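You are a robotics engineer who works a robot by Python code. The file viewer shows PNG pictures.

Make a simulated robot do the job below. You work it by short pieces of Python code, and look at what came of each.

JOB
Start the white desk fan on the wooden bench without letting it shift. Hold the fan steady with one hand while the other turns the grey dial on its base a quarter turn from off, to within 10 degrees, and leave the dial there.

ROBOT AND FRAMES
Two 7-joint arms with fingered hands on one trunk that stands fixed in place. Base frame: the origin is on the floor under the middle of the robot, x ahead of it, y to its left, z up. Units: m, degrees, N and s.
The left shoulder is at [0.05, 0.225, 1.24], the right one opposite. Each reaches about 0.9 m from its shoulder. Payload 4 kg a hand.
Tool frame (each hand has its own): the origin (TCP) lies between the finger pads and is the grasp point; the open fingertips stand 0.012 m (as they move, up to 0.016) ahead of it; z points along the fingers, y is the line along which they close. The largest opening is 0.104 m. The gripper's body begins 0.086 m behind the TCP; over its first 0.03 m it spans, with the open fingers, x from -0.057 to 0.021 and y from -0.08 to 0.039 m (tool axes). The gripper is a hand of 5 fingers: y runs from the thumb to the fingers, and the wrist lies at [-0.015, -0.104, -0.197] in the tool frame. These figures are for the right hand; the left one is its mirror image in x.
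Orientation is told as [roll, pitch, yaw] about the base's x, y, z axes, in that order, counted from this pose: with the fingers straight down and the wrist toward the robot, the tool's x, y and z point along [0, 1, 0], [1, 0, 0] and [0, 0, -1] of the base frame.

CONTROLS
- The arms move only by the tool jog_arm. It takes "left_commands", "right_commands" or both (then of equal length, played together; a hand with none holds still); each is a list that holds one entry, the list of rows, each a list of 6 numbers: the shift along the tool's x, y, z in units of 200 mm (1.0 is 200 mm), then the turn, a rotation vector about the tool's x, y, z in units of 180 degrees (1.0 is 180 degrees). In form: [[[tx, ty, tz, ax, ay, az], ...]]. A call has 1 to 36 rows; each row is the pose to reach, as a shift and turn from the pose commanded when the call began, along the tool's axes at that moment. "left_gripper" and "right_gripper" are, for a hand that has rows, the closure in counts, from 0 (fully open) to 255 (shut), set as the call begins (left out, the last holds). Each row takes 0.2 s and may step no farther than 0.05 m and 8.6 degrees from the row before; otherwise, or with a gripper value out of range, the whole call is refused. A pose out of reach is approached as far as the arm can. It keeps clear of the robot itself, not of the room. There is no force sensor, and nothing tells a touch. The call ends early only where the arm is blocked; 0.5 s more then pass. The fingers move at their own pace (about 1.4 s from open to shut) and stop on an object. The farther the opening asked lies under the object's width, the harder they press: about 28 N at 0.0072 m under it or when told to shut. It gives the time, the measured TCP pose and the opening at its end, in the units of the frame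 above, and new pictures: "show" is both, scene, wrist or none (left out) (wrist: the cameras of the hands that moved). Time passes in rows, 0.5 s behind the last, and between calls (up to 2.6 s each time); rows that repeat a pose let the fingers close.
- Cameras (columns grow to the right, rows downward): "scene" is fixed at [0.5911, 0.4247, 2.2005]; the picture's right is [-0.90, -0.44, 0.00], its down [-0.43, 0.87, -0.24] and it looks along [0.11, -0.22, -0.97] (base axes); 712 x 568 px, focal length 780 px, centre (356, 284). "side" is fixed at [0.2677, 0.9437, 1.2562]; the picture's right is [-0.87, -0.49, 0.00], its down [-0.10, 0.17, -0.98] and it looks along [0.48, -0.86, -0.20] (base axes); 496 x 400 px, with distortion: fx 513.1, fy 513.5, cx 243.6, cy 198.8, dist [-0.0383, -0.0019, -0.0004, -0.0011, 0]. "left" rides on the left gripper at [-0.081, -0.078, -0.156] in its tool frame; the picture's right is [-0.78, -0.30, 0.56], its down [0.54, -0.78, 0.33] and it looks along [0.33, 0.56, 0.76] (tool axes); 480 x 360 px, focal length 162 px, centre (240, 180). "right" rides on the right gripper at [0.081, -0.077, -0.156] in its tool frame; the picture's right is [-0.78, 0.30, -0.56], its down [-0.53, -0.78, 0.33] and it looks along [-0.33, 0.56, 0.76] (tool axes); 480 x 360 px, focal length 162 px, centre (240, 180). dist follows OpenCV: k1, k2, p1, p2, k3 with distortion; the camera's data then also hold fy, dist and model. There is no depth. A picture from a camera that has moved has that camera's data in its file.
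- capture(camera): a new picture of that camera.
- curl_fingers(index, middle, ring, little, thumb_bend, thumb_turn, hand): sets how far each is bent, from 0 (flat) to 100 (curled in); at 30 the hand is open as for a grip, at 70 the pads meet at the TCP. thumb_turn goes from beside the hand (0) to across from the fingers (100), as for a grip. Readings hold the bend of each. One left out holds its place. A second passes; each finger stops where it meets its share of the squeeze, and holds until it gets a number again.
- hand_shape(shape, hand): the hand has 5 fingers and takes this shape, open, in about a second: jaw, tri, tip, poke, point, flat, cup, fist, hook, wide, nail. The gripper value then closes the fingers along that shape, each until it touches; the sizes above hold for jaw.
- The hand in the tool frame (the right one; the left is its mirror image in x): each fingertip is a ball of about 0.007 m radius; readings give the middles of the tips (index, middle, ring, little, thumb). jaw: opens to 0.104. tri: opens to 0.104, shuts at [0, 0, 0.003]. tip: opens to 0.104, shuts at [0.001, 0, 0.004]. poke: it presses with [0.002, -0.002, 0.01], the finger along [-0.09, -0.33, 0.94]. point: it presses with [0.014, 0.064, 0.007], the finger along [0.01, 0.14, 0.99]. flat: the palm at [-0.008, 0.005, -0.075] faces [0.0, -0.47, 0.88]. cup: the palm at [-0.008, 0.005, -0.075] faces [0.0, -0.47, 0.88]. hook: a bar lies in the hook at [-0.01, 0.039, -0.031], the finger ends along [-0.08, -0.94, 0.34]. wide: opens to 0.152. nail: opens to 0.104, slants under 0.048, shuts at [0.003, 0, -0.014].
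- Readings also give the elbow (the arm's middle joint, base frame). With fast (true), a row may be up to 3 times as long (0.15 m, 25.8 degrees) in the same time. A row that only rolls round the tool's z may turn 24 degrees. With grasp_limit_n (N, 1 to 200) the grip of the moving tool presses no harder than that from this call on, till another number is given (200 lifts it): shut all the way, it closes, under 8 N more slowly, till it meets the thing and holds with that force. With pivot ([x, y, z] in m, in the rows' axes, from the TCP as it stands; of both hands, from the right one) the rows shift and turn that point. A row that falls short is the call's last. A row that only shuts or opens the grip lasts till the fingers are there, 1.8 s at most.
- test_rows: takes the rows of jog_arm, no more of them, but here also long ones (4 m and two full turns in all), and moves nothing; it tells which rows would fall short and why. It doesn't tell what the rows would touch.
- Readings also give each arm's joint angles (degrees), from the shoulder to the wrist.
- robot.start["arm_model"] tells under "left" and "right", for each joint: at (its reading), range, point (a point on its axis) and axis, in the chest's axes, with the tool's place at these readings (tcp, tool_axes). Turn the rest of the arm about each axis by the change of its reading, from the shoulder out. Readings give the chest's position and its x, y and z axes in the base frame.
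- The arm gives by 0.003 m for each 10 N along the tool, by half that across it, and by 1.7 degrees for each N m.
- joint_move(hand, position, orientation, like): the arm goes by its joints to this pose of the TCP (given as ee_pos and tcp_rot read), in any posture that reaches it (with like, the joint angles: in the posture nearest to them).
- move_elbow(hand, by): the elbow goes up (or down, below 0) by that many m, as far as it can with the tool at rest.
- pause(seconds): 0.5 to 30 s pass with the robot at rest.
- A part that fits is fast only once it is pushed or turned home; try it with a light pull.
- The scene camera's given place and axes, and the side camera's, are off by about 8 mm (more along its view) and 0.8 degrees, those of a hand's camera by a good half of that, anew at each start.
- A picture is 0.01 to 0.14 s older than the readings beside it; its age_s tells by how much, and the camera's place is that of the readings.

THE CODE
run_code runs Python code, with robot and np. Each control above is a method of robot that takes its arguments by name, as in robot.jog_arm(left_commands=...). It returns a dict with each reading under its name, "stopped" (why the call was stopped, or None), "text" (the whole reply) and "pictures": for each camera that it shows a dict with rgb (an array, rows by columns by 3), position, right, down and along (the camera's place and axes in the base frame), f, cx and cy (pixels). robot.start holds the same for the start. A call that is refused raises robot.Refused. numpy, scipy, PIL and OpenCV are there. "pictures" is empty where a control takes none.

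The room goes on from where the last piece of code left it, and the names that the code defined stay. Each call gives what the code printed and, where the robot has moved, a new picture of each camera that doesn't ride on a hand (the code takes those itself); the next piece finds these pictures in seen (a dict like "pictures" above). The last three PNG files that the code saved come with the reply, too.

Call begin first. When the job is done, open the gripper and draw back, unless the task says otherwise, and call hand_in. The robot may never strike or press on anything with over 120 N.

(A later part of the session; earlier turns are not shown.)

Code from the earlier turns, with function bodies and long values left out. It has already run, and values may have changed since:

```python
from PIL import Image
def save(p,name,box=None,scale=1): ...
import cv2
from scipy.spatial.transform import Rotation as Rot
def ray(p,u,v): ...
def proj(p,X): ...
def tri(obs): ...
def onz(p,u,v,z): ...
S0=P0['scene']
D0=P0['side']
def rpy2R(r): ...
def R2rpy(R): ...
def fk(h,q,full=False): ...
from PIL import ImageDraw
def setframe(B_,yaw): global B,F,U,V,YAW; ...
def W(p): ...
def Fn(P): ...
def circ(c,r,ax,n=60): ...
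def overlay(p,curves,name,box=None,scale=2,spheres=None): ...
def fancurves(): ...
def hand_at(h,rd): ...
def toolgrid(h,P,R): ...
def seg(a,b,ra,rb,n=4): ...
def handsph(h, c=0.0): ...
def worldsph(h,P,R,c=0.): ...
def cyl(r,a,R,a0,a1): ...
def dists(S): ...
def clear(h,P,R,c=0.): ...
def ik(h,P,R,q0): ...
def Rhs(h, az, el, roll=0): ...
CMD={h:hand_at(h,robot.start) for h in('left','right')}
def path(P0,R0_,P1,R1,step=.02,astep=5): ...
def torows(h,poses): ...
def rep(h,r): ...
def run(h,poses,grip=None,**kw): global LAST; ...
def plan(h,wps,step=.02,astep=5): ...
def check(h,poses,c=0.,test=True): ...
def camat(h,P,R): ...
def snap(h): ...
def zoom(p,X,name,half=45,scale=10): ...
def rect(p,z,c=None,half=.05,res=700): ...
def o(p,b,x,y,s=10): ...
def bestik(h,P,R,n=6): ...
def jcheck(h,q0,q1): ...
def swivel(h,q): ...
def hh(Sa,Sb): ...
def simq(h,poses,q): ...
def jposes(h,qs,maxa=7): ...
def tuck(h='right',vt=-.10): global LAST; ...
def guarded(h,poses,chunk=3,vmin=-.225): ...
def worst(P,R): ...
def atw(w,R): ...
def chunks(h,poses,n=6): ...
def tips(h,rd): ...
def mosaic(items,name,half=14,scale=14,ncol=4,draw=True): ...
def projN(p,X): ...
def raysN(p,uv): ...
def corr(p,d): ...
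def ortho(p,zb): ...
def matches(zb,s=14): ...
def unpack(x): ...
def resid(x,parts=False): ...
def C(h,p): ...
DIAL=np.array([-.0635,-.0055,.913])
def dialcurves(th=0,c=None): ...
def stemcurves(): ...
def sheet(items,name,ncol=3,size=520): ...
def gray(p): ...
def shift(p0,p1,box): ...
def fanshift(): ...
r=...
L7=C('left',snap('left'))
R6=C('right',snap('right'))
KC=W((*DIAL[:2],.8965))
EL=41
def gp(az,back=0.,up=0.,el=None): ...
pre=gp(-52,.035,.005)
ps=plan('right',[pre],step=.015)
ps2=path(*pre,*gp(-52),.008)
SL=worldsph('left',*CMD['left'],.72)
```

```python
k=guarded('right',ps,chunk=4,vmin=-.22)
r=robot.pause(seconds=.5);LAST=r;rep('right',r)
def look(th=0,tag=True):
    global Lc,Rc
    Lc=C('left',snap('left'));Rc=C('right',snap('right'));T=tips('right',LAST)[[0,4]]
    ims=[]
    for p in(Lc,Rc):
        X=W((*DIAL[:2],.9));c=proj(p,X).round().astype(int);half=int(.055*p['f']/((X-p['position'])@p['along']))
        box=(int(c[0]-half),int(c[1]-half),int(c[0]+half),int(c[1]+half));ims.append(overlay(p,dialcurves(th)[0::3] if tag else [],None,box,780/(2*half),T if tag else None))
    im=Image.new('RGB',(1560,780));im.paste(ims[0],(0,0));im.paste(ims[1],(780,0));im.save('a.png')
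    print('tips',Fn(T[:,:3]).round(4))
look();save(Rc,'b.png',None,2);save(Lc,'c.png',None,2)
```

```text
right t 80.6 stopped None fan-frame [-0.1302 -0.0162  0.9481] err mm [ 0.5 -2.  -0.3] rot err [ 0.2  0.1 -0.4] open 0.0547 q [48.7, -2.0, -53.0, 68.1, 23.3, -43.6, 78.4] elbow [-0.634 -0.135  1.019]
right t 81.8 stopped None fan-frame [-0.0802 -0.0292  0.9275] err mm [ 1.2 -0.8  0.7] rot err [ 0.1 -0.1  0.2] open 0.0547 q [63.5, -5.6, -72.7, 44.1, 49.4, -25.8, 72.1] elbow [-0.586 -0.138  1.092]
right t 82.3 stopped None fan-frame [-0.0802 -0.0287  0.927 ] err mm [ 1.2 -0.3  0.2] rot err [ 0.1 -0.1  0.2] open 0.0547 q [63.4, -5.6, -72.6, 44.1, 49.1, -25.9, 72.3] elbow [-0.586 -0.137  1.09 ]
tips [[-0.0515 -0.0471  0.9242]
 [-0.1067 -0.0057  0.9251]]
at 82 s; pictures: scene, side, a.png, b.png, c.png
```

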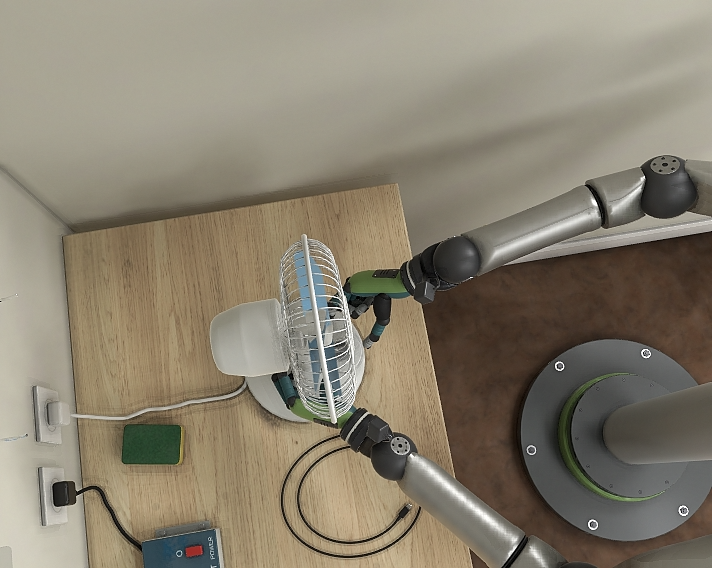

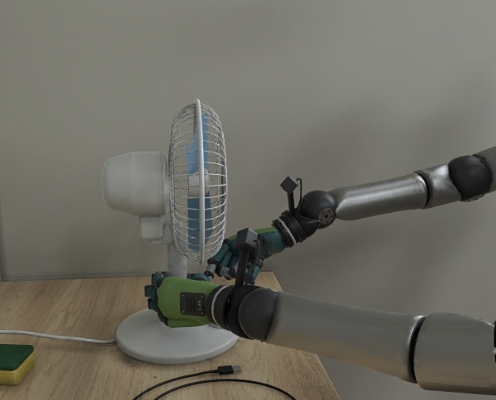

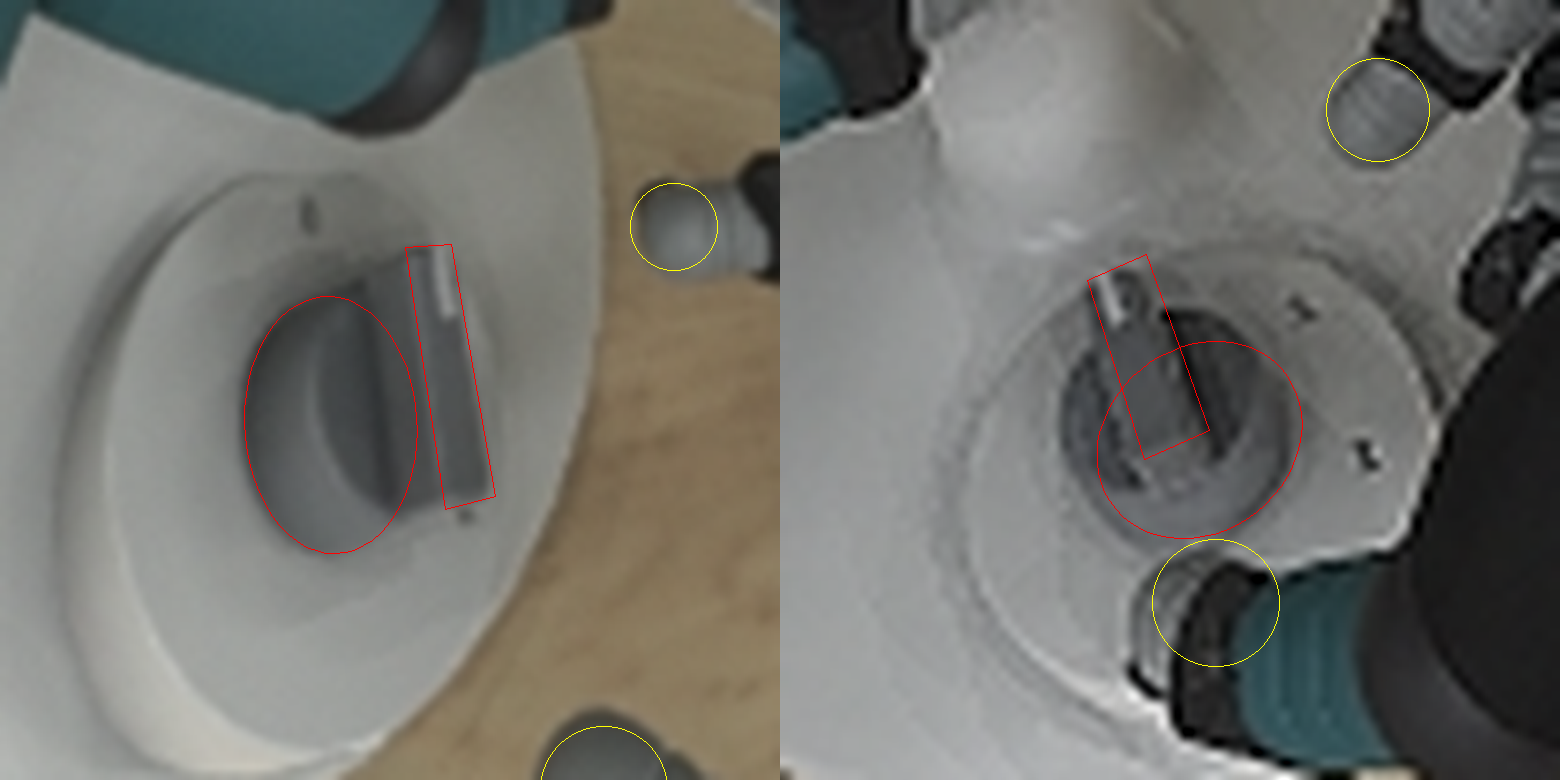

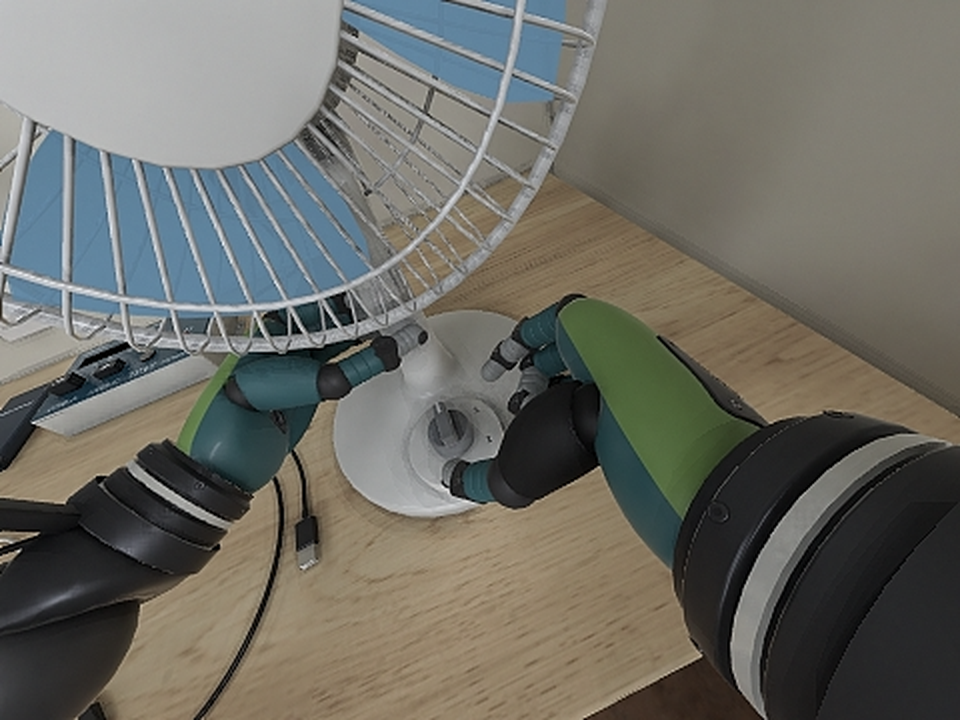

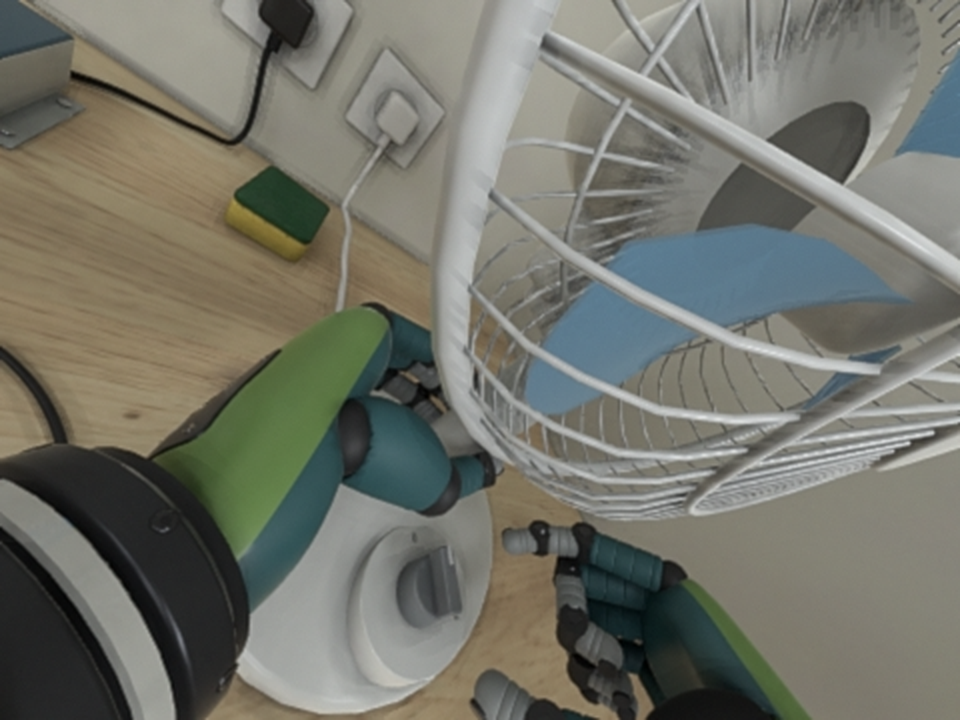

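```python
KC=W((DIAL[0]-.0018,DIAL[1]+.0007,.897))
run('right',[CMD['right']],grip=130)
ps=plan('right',[gp(-52,.012,.003),gp(-52)],step=.005)
run('right',ps);r=robot.pause(seconds=.5);LAST=r;rep('right',r);print(r['right_fingertips'])
look();save(Lc,'b.png',(190,250,330,360),7);fanshift();
```

```text
right t 82.7 stopped None fan-frame [-0.082  -0.0287  0.9269] err mm [-0.6 -0.3  0.1] rot err [ 0.1 -0.1  0.2] open 0.0494 q [63.4, -5.6, -72.6, 44.2, 49.0, -25.9, 72.3] elbow [-0.587 -0.138  1.09 ]
right t 84.7 stopped None fan-frame [-0.0672 -0.0067  0.8995] err mm [-0.3  0.2  0.2] rot err [ 0.1 -0.1  0.2] open 0.0506 q [64.7, -12.4, -79.9, 31.9, 58.3, -18.8, 68.6] elbow [-0.564 -0.103  1.098]
right t 85.2 stopped None fan-frame [-0.0672 -0.0068  0.8996] err mm [-0.2  0.1  0.3] rot err [ 0.1 -0.1  0.2] open 0.0506 q [64.8, -12.4, -79.9, 31.9, 58.2, -18.8, 68.7] elbow [-0.564 -0.103  1.098]
[[0.0002, 0.032, 0.0036], [-0.0092, -0.0034, -0.047], [-0.0254, -0.0067, -0.0559], [-0.0364, -0.0085, -0.062], [-0.0003, -0.0329, 0.0027]]
tips [[-0.0401 -0.0242  0.8974]
 [-0.092   0.0148  0.8976]]
fan px: scene motor (0.21, -0.16, 0.97) rim (-0.06, 0.07, 0.86) | side motor (0.09, 0.03, 0.99) top (0.09, -0.19, 0.97) base (-0.48, 0.18, 0.98)
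at 85 s; pictures: scene, side, a.png, b.png
```

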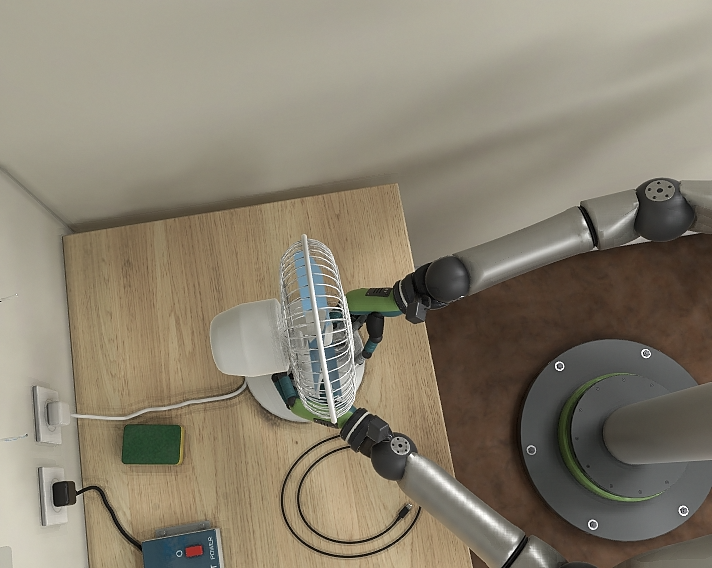

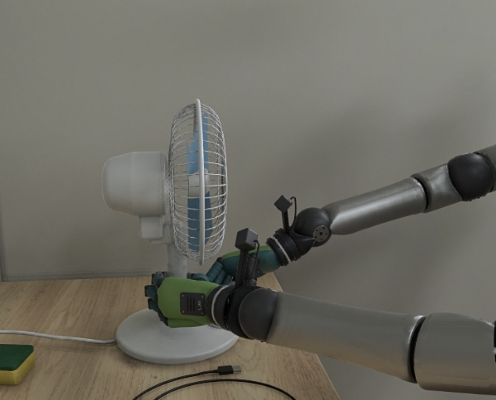

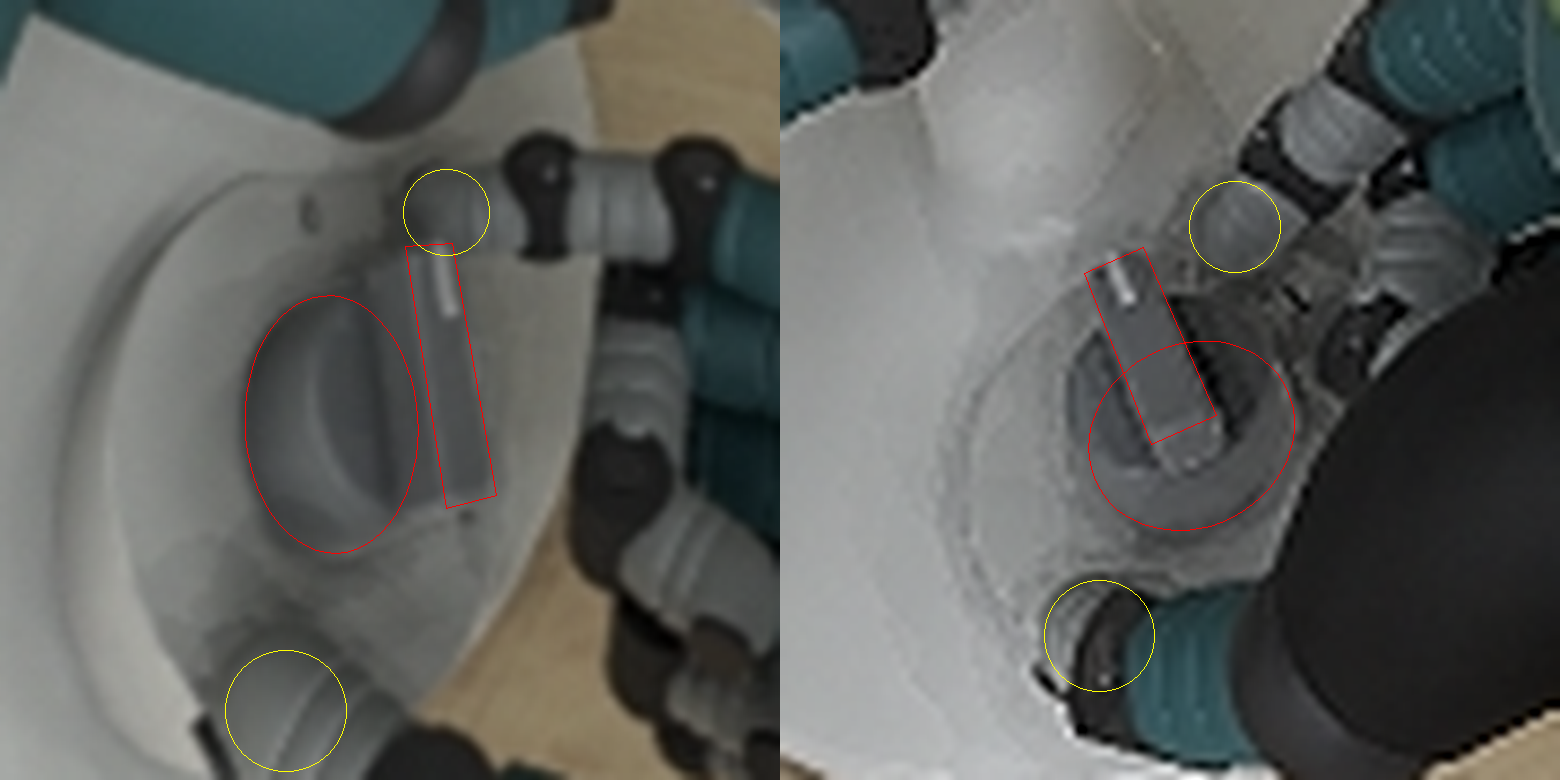

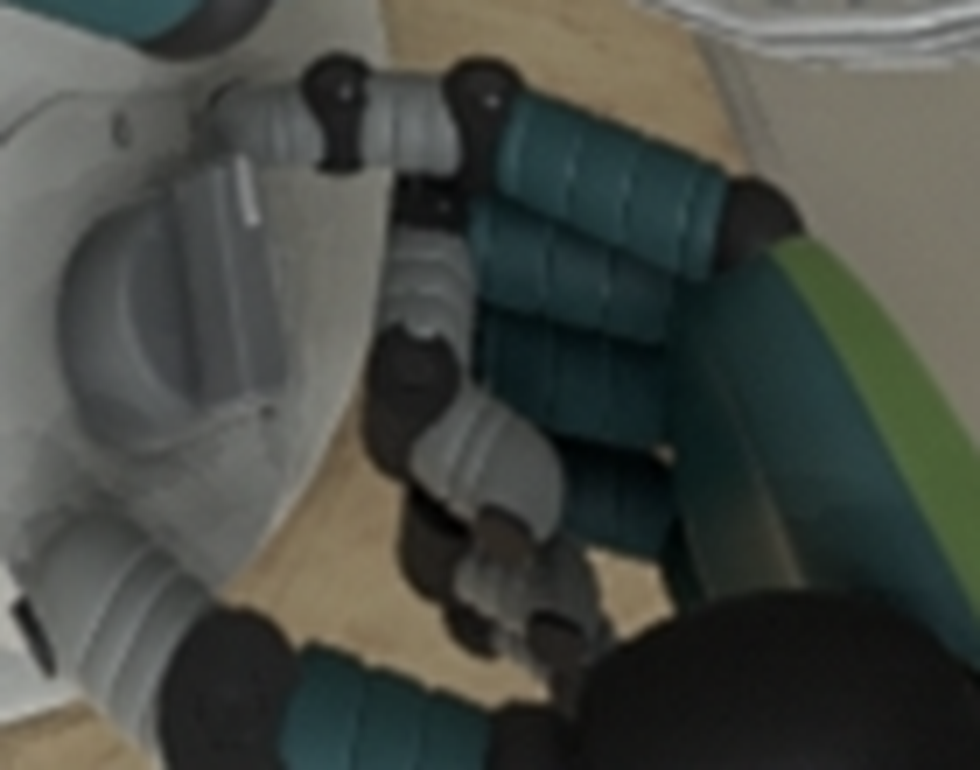

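```python
KC=W((DIAL[0]-.0001,DIAL[1]+.0003,.8964))
run('right',[gp(-52)]*2)
r=run('right',[gp(-52)]*7,grip=255,grasp_limit_n=4);print(r['right_fingertips'])
r=run('right',[gp(-52)]*4,grip=255,grasp_limit_n=18);print(r['right_fingertips'],r['left_ee_pos'],r['left_opening'])
look();fanshift();
```

```text
right t 85.7 stopped None fan-frame [-0.0664 -0.0078  0.8975] err mm [-1.2 -0.5 -1.2] rot err [ 0.1 -0.1  0.2] open 0.0506 q [64.8, -13.0, -79.7, 30.6, 59.8, -18.5, 66.7] elbow [-0.567 -0.099  1.101]
right t 88.3 stopped None fan-frame [-0.066  -0.0079  0.8979] err mm [-0.8 -0.6 -0.8] rot err [ 0.1 -0.1  0.2] open 0.0248 q [64.8, -13.1, -79.7, 30.5, 59.9, -18.4, 66.6] elbow [-0.567 -0.099  1.101]
[[0.0005, 0.0197, 0.0047], [-0.0095, -0.0038, -0.0554], [-0.0254, -0.0057, -0.0624], [-0.0353, -0.0065, -0.0675], [0.0004, -0.0214, 0.0027]]
right t 89.8 stopped None fan-frame [-0.0665 -0.0084  0.8972] err mm [-1.2 -1.1 -1.5] rot err [-0.2  0.1  0. ] open 0.0225 q [64.8, -13.0, -79.8, 30.6, 59.3, -18.7, 67.3] elbow [-0.567 -0.099  1.101]
[[0.0021, 0.0191, 0.0043], [-0.0083, -0.0036, -0.0591], [-0.0258, -0.0039, -0.0649], [-0.0375, -0.0061, -0.07], [0.0014, -0.0199, 0.0031]] [0.7607, 0.2803, 0.9514] 0.0225
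tips [[-0.0486 -0.0165  0.8959]
 [-0.0802  0.0064  0.8962]]
fan px: scene motor (0.21, -0.18, 0.97) rim (-0.06, 0.07, 0.85) | side motor (0.04, 0.03, 0.99) top (0.09, -0.21, 0.97) base (-0.43, 0.21, 0.99)
at 90 s; pictures: scene, side, a.png
```

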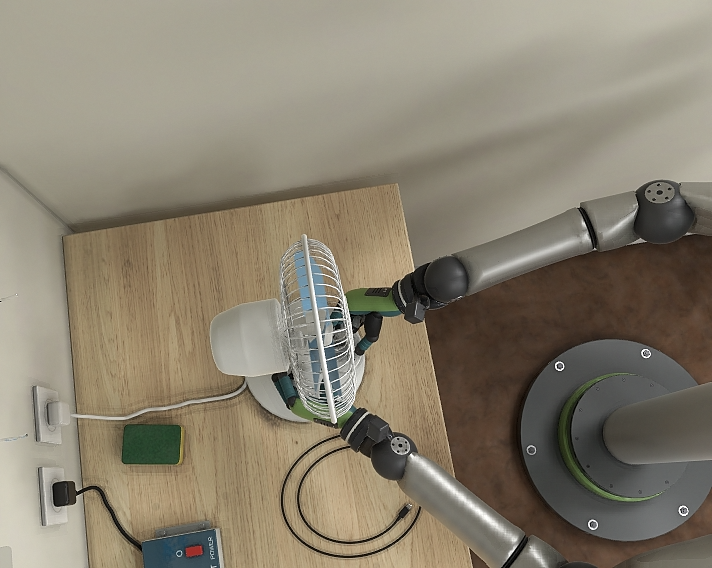

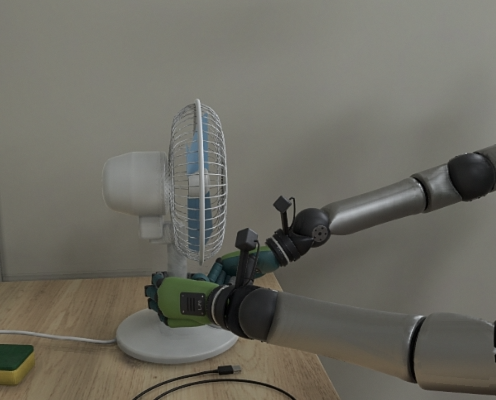

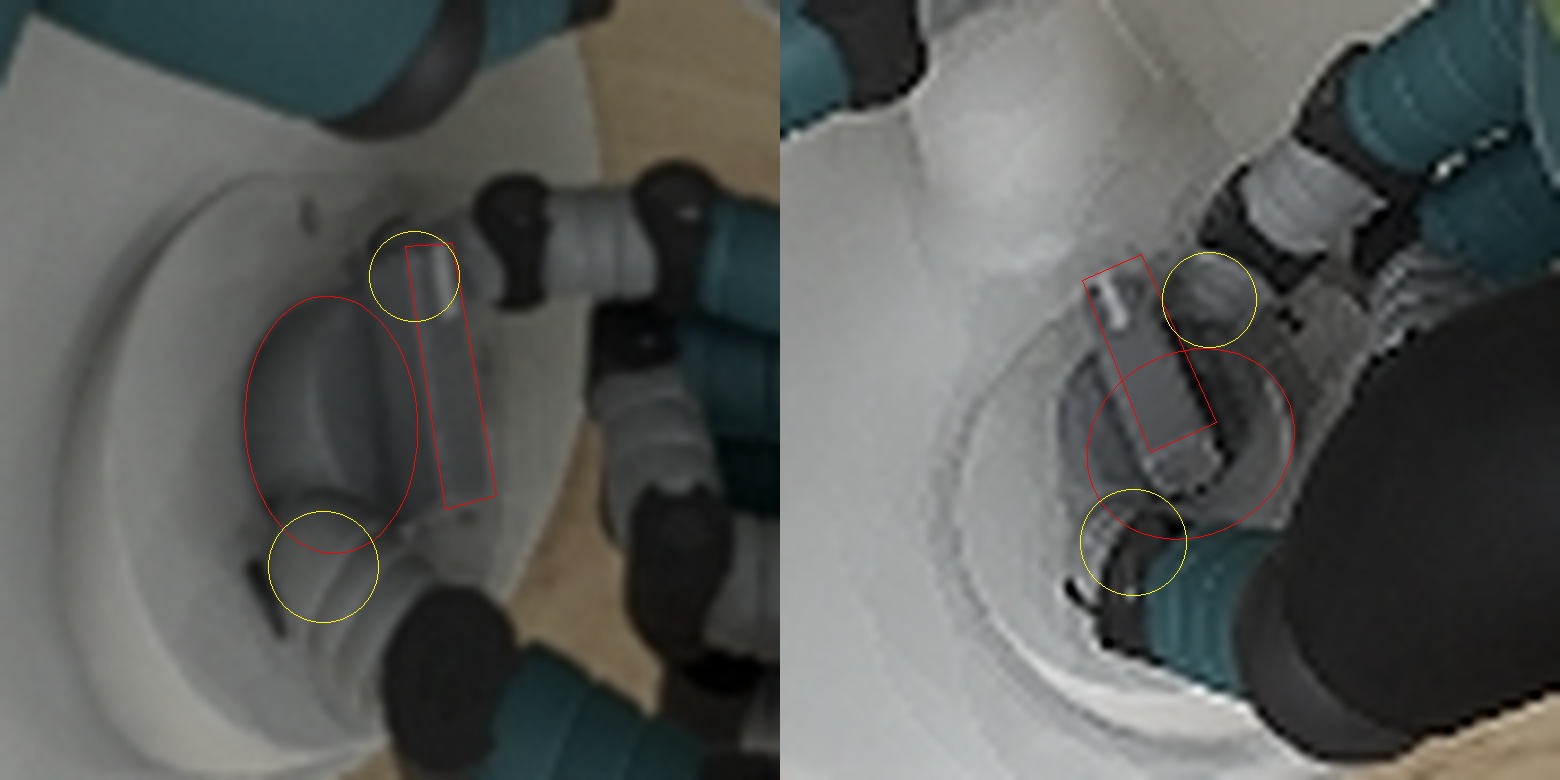

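```python
def lrep(r):
    P,R=hand_at('left',r);print('  left',Fn(P).round(4),(np.degrees(Rot.from_matrix(R@CMD['left'][1].T).as_rotvec())@F).round(1),r['left_opening'])
r=run('right',[gp(a) for a in np.arange(-50.5,-36.9,1.5)]);print(r['right_fingertips']);lrep(r)
look(15);fanshift();
```

```text
right t 92.1 stopped None fan-frame [-0.0665 -0.0078  0.8979] err mm [-0.8 -1.  -0.8] rot err [-0.2  0.2  0.1] open 0.0225 q [64.4, -12.6, -84.8, 39.3, 19.2, -30.5, 118.5] elbow [-0.567 -0.1    1.097]
[[0.0024, 0.0178, 0.0045], [-0.0083, -0.0018, -0.0586], [-0.0251, -0.0047, -0.0659], [-0.0365, -0.0056, -0.0716], [0.0022, -0.0198, 0.0031]]
  left [ 0.0023 -0.0049  0.9515] [-0.1 -0.4 -0.2] 0.0222
tips [[-0.0518 -0.019   0.8967]
 [-0.0754  0.0103  0.8975]]
fan px: scene motor (0.11, -0.13, 0.98) rim (-0.01, 0.01, 0.86) | side motor (0.03, -0.01, 0.99) top (0.09, -0.21, 0.97) base (-0.61, -0.0, 0.98)
at 92 s; pictures: scene, side, a.png
```

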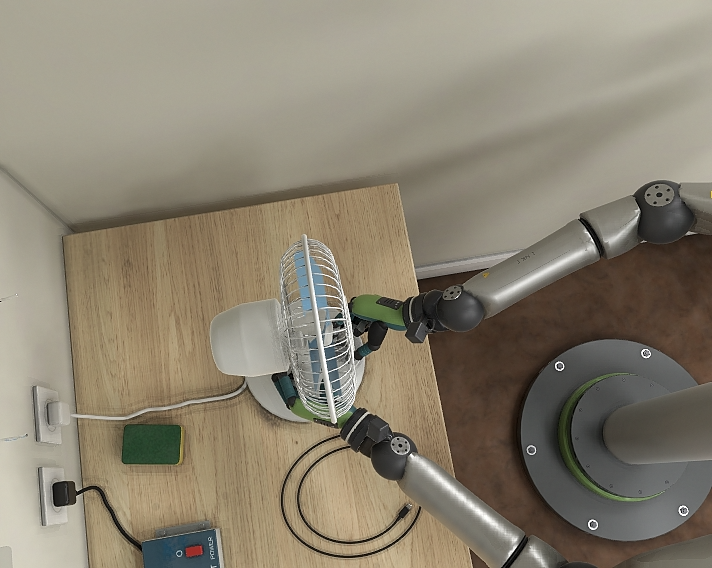

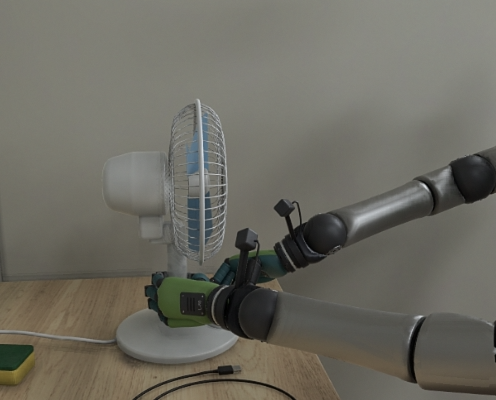

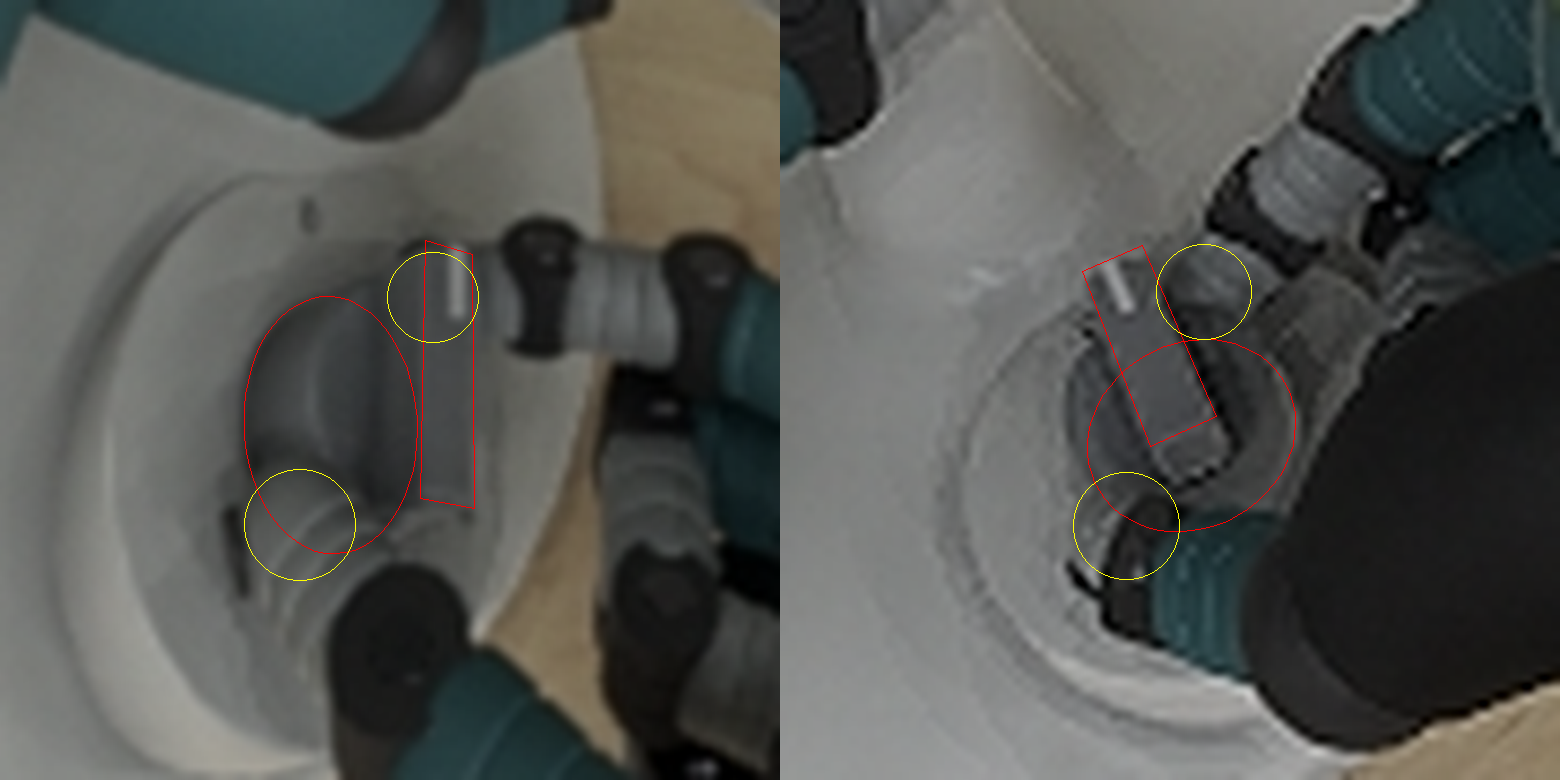

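```python
ps=[gp(a) for a in np.arange(-35.5,-21.9,1.5)]
print(robot.test_rows(right_commands=[torows('right',ps)])['text'][:120])
r=run('right',ps);print(r['right_fingertips']);lrep(r)
look(29);fanshift();
```

```text
every row is in reach
right fingertips at the last pose, as now bent (base frame): [[0.724, 0.234, 0.898], [0.678, 0.198
right t 94.3 stopped None fan-frame [-0.0669 -0.0077  0.8965] err mm [-0.9 -1.5 -2.2] rot err [-0.4  0.4  0.1] open 0.0225 q [62.2, -17.9, -82.2, 37.6, 4.9, -45.2, 134.8] elbow [-0.561 -0.067  1.09 ]
[[0.0032, 0.0195, 0.0038], [-0.0083, -0.0018, -0.0586], [-0.0251, -0.0047, -0.0659], [-0.0365, -0.0056, -0.0716], [0.0038, -0.0196, 0.0029]]
  left [ 0.0023 -0.0049  0.9515] [-0.1 -0.4 -0.2] 0.0222
tips [[-0.055  -0.0239  0.8964]
 [-0.07    0.0122  0.8974]]
fan px: scene motor (0.07, -0.16, 0.97) rim (0.02, -0.07, 0.9) | side motor (0.11, -0.01, 0.99) top (0.09, -0.21, 0.97) base (-0.86, 0.05, 0.97)
at 94 s; pictures: scene, side, a.png
```

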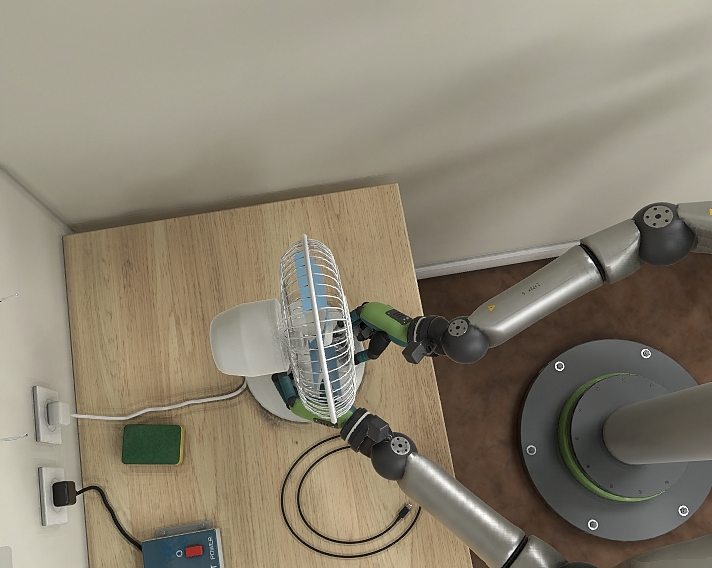

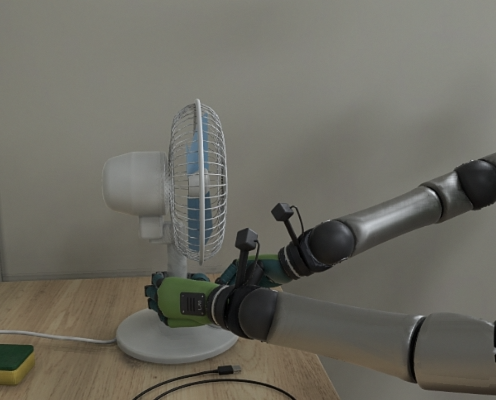

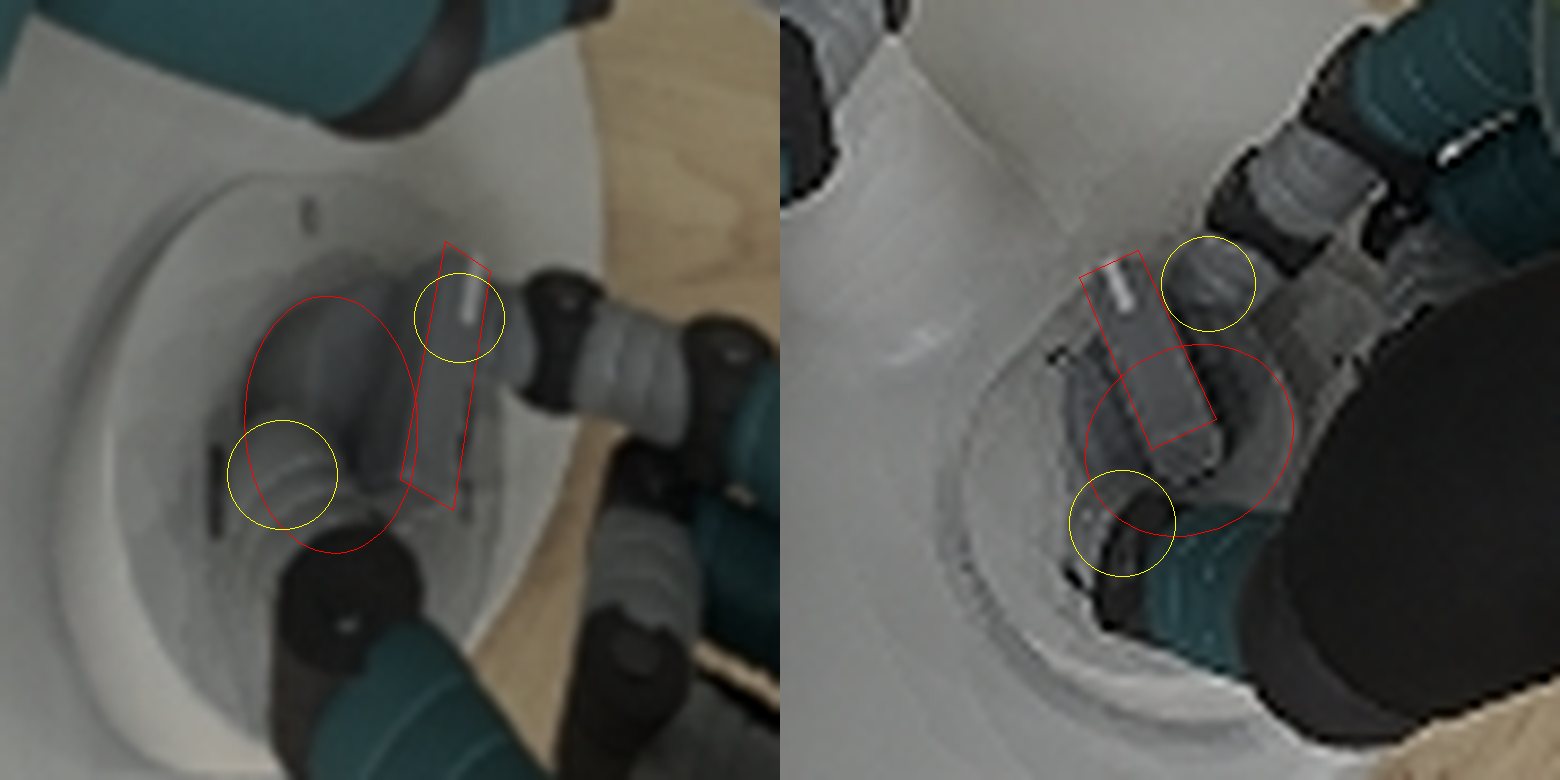

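```python
r=run('right',[CMD['right']]*4,grip=135);print(r['right_fingertips'])
r=run('right',[gp(a,0,.0015) for a in np.arange(-22,-52.1,-3)]+[gp(-52,0,.001)]*2);lrep(r)
look(29);fanshift();
```

```text
right t 97.0 stopped None fan-frame [-0.0668 -0.0066  0.8985] err mm [-0.7 -0.4 -0.2] rot err [-0.2  0.1  0.2] open 0.0497 q [62.2, -17.9, -82.1, 37.5, 4.9, -45.0, 134.8] elbow [-0.56  -0.067  1.09 ]
[[-0.0007, 0.0319, 0.0043], [-0.0093, -0.0044, -0.0472], [-0.0246, -0.0066, -0.0569], [-0.0373, -0.0085, -0.0618], [0.0007, -0.0328, 0.0032]]
right t 99.7 stopped None fan-frame [-0.0653 -0.0073  0.9006] err mm [-0.1  0.   0.9] rot err [-0.1 -0.1  0. ] open 0.0496 q [69.1, -12.7, -93.7, 30.9, 68.0, -15.1, 74.0] elbow [-0.559 -0.104  1.117]
  left [ 0.0024 -0.0049  0.9517] [ 0.1 -0.1 -0.1] 0.0221
tips [[-0.0384 -0.0247  0.8973]
 [-0.0894  0.0152  0.899 ]]
fan px: scene motor (0.2, -0.12, 0.98) rim (-0.02, 0.04, 0.85) | side motor (0.06, 0.02, 0.99) top (0.12, -0.23, 0.97) base (-0.44, 0.23, 0.99)
at 100 s; pictures: scene, side, a.png
```

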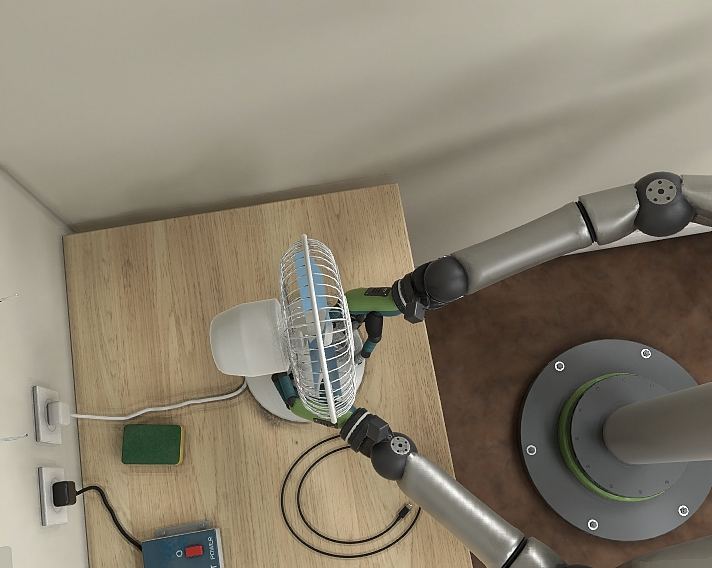

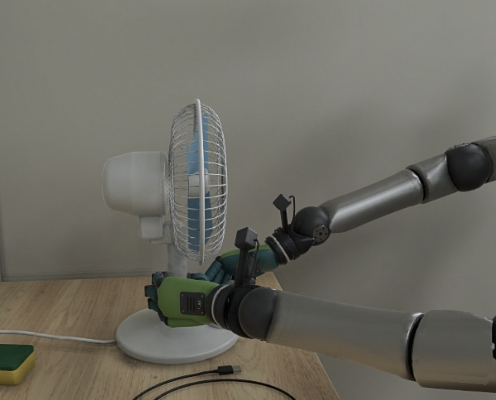

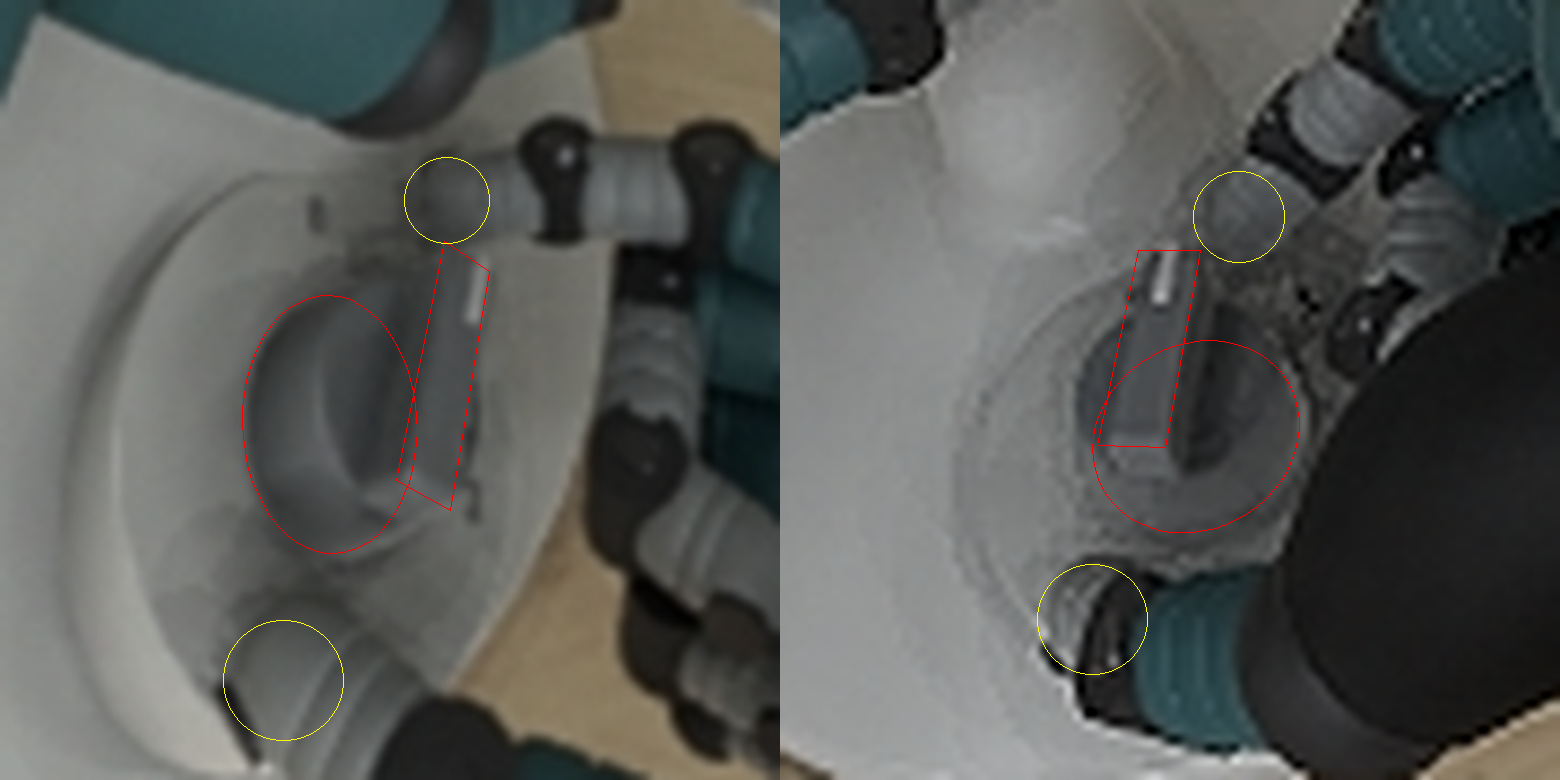

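```python
print(LAST['left_joint angles'],LAST['left_elbow'])
run('right',[gp(-52)]*2)
r=run('right',[gp(-52)]*5,grip=255,grasp_limit_n=4)
r=run('right',[gp(-52)]*3,grip=255,grasp_limit_n=18);print(r['right_fingertips']);lrep(r)
r=run('right',[gp(a) for a in np.arange(-50.5,-21.9,1.5)]);print(r['right_fingertips']);lrep(r);print(r['left_joint angles'],r['left_elbow'])
look(58);fanshift();
```

```text
[37.0, 37.4, -41.4, 66.7, 111.5, 2.3, 23.9] [0.2345, 0.4262, 1.018]
right t 100.3 stopped None fan-frame [-0.0648 -0.0084  0.8995] err mm [ 0.4 -1.1  0.8] rot err [-0.  0.  0.] open 0.0496 q [68.9, -12.9, -93.5, 30.3, 68.8, -14.9, 72.9] elbow [-0.558 -0.105  1.118]
right t 102.4 stopped None fan-frame [-0.065  -0.0085  0.8996] err mm [ 0.2 -1.2  0.9] rot err [-0.  0.  0.] open 0.0255 q [68.9, -12.9, -93.5, 30.3, 68.7, -15.0, 72.9] elbow [-0.556 -0.103  1.119]
right t 103.2 stopped None fan-frame [-0.0652 -0.0086  0.8992] err mm [-0.  -1.3  0.5] rot err [-0.   0.3  0. ] open 0.0242 q [68.9, -12.9, -93.5, 30.3, 68.8, -15.0, 72.9] elbow [-0.558 -0.101  1.119]
[[0.0016, 0.0186, 0.004], [-0.0077, -0.0023, -0.0579], [-0.0254, -0.0052, -0.0651], [-0.037, -0.005, -0.0699], [-0.0004, -0.0201, 0.0029]]
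  left [ 0.0024 -0.0049  0.9517] [ 0.1 -0.1 -0.1] 0.0221
right t 107.6 stopped None fan-frame [-0.0658 -0.0057  0.8999] err mm [0.3 0.5 1.2] rot err [ 0.1 -0.1  0.1] open 0.0229 q [62.5, -17.8, -83.0, 37.6, 5.6, -44.9, 135.6] elbow [-0.56  -0.067  1.094]
[[0.0016, 0.0186, 0.004], [-0.008, -0.0029, -0.0575], [-0.025, -0.0041, -0.0645], [-0.037, -0.005, -0.0699], [0.0007, -0.0208, 0.0034]]
  left [ 0.0023 -0.005   0.9518] [ 0.1 -0.1 -0.1] 0.0221
[37.0, 37.4, -41.3, 66.7, 111.5, 2.3, 23.9] [0.234, 0.4264, 1.023]
tips [[-0.055  -0.0214  0.8985]
 [-0.0708  0.0147  0.8982]]
fan px: scene motor (-0.17, 0.04, 0.91) rim (0.04, -0.1, 0.89) | side motor (0.75, 0.03, 0.98) top (0.12, -0.25, 0.97) base (-0.86, 0.07, 0.97)
at 111 s; pictures: scene, side, a.png
```

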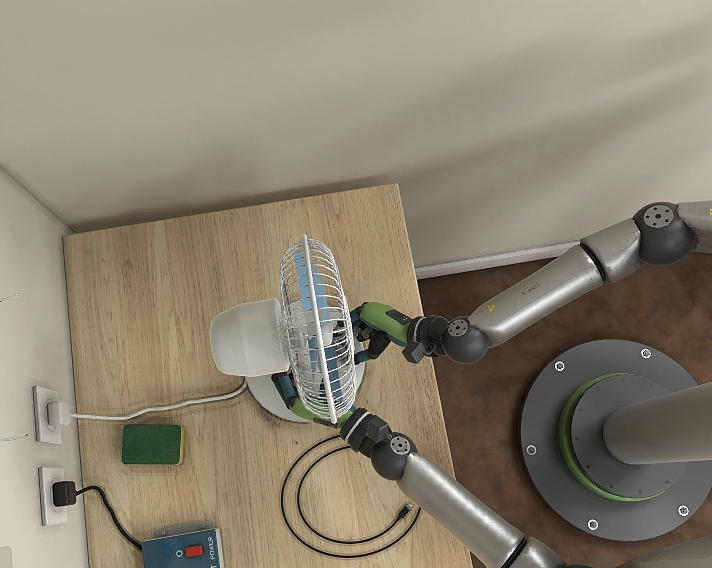

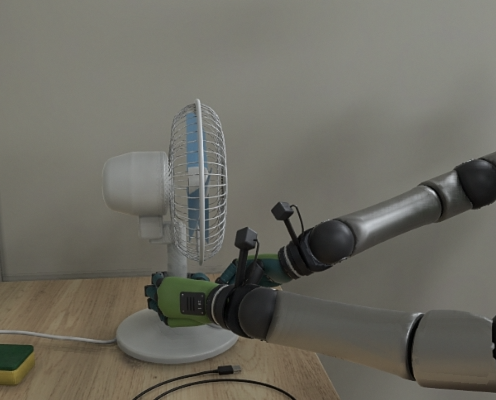

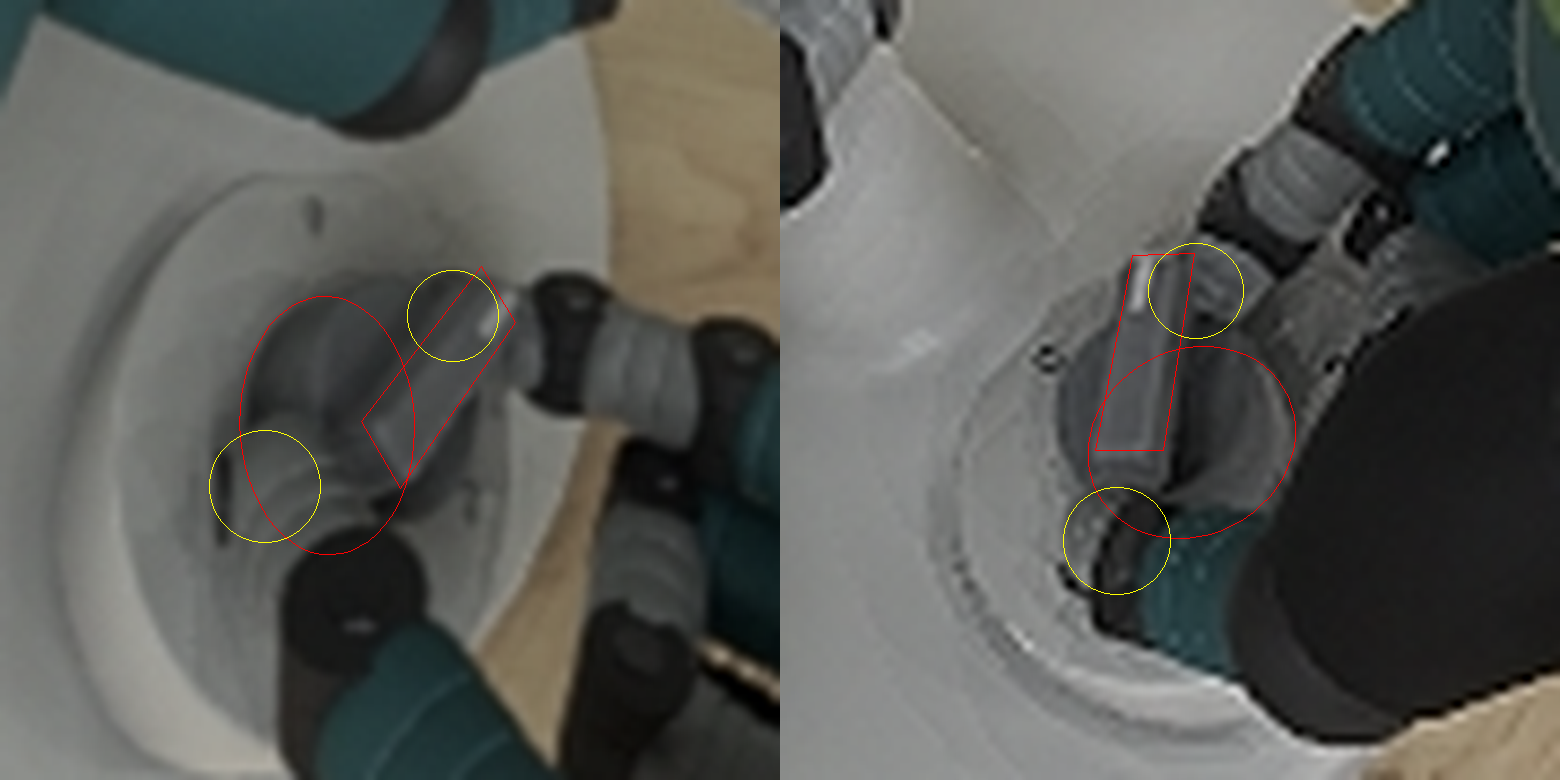

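```python
r=run('right',[CMD['right']]*4,grip=135)
r=run('right',[gp(a,0,.001) for a in np.arange(-22,-53.1,-3.1)]+[gp(-53,0,0)]*2);lrep(r)
look(58);s_,d_=fanshift()
def dialview(ps,th,name):
    ims=[]
    for p in ps:
        im=Image.fromarray(rect(p,DIAL[2],half=.03,res=600));d=ImageDraw.Draw(im)
        for a,col in((th,(255,0,0)),(th-10,(255,255,0)),(th+10,(255,255,0))):
            s,c=np.sin(np.radians(a)),np.cos(np.radians(a))
            for sg in(1,-1): d.line([(300+sg*s*175,300-sg*c*175),(300+sg*s*290,300-sg*c*290)],fill=col)
        ims.append(im)
    o_=Image.new('RGB',(600*len(ims),600))
    for i,x_ in enumerate(ims):o_.paste(x_,(600*i,0))
    o_.save(name)
dialview([Lc,Rc],58,'b.png')
```

```text
right t 114.8 stopped None fan-frame [-0.0651 -0.0056  0.9003] err mm [1.  0.6 1.6] rot err [-0.   0.   0.1] open 0.0484 q [62.6, -17.9, -83.0, 37.4, 5.5, -44.9, 135.6] elbow [-0.56  -0.068  1.092]
right t 117.8 stopped None fan-frame [-0.0658 -0.0079  0.8983] err mm [-0.6 -0.6 -0.4] rot err [-0.2 -0.1 -0. ] open 0.0484 q [68.4, -13.3, -92.0, 29.2, 73.3, -14.9, 66.0] elbow [-0.556 -0.1    1.115]
  left [ 0.0025 -0.0051  0.9519] [ 0.3 -0.2 -0.3] 0.0227
tips [[-0.0388 -0.0233  0.8971]
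 [-0.0892  0.0125  0.896 ]]
fan px: scene motor (0.09, 0.13, 0.93) rim (-0.03, 0.05, 0.84) | side motor (0.19, -0.07, 0.99) top (0.13, -0.27, 0.97) base (-0.47, 0.2, 0.99)
at 121 s; pictures: scene, side, a.png, b.png
```

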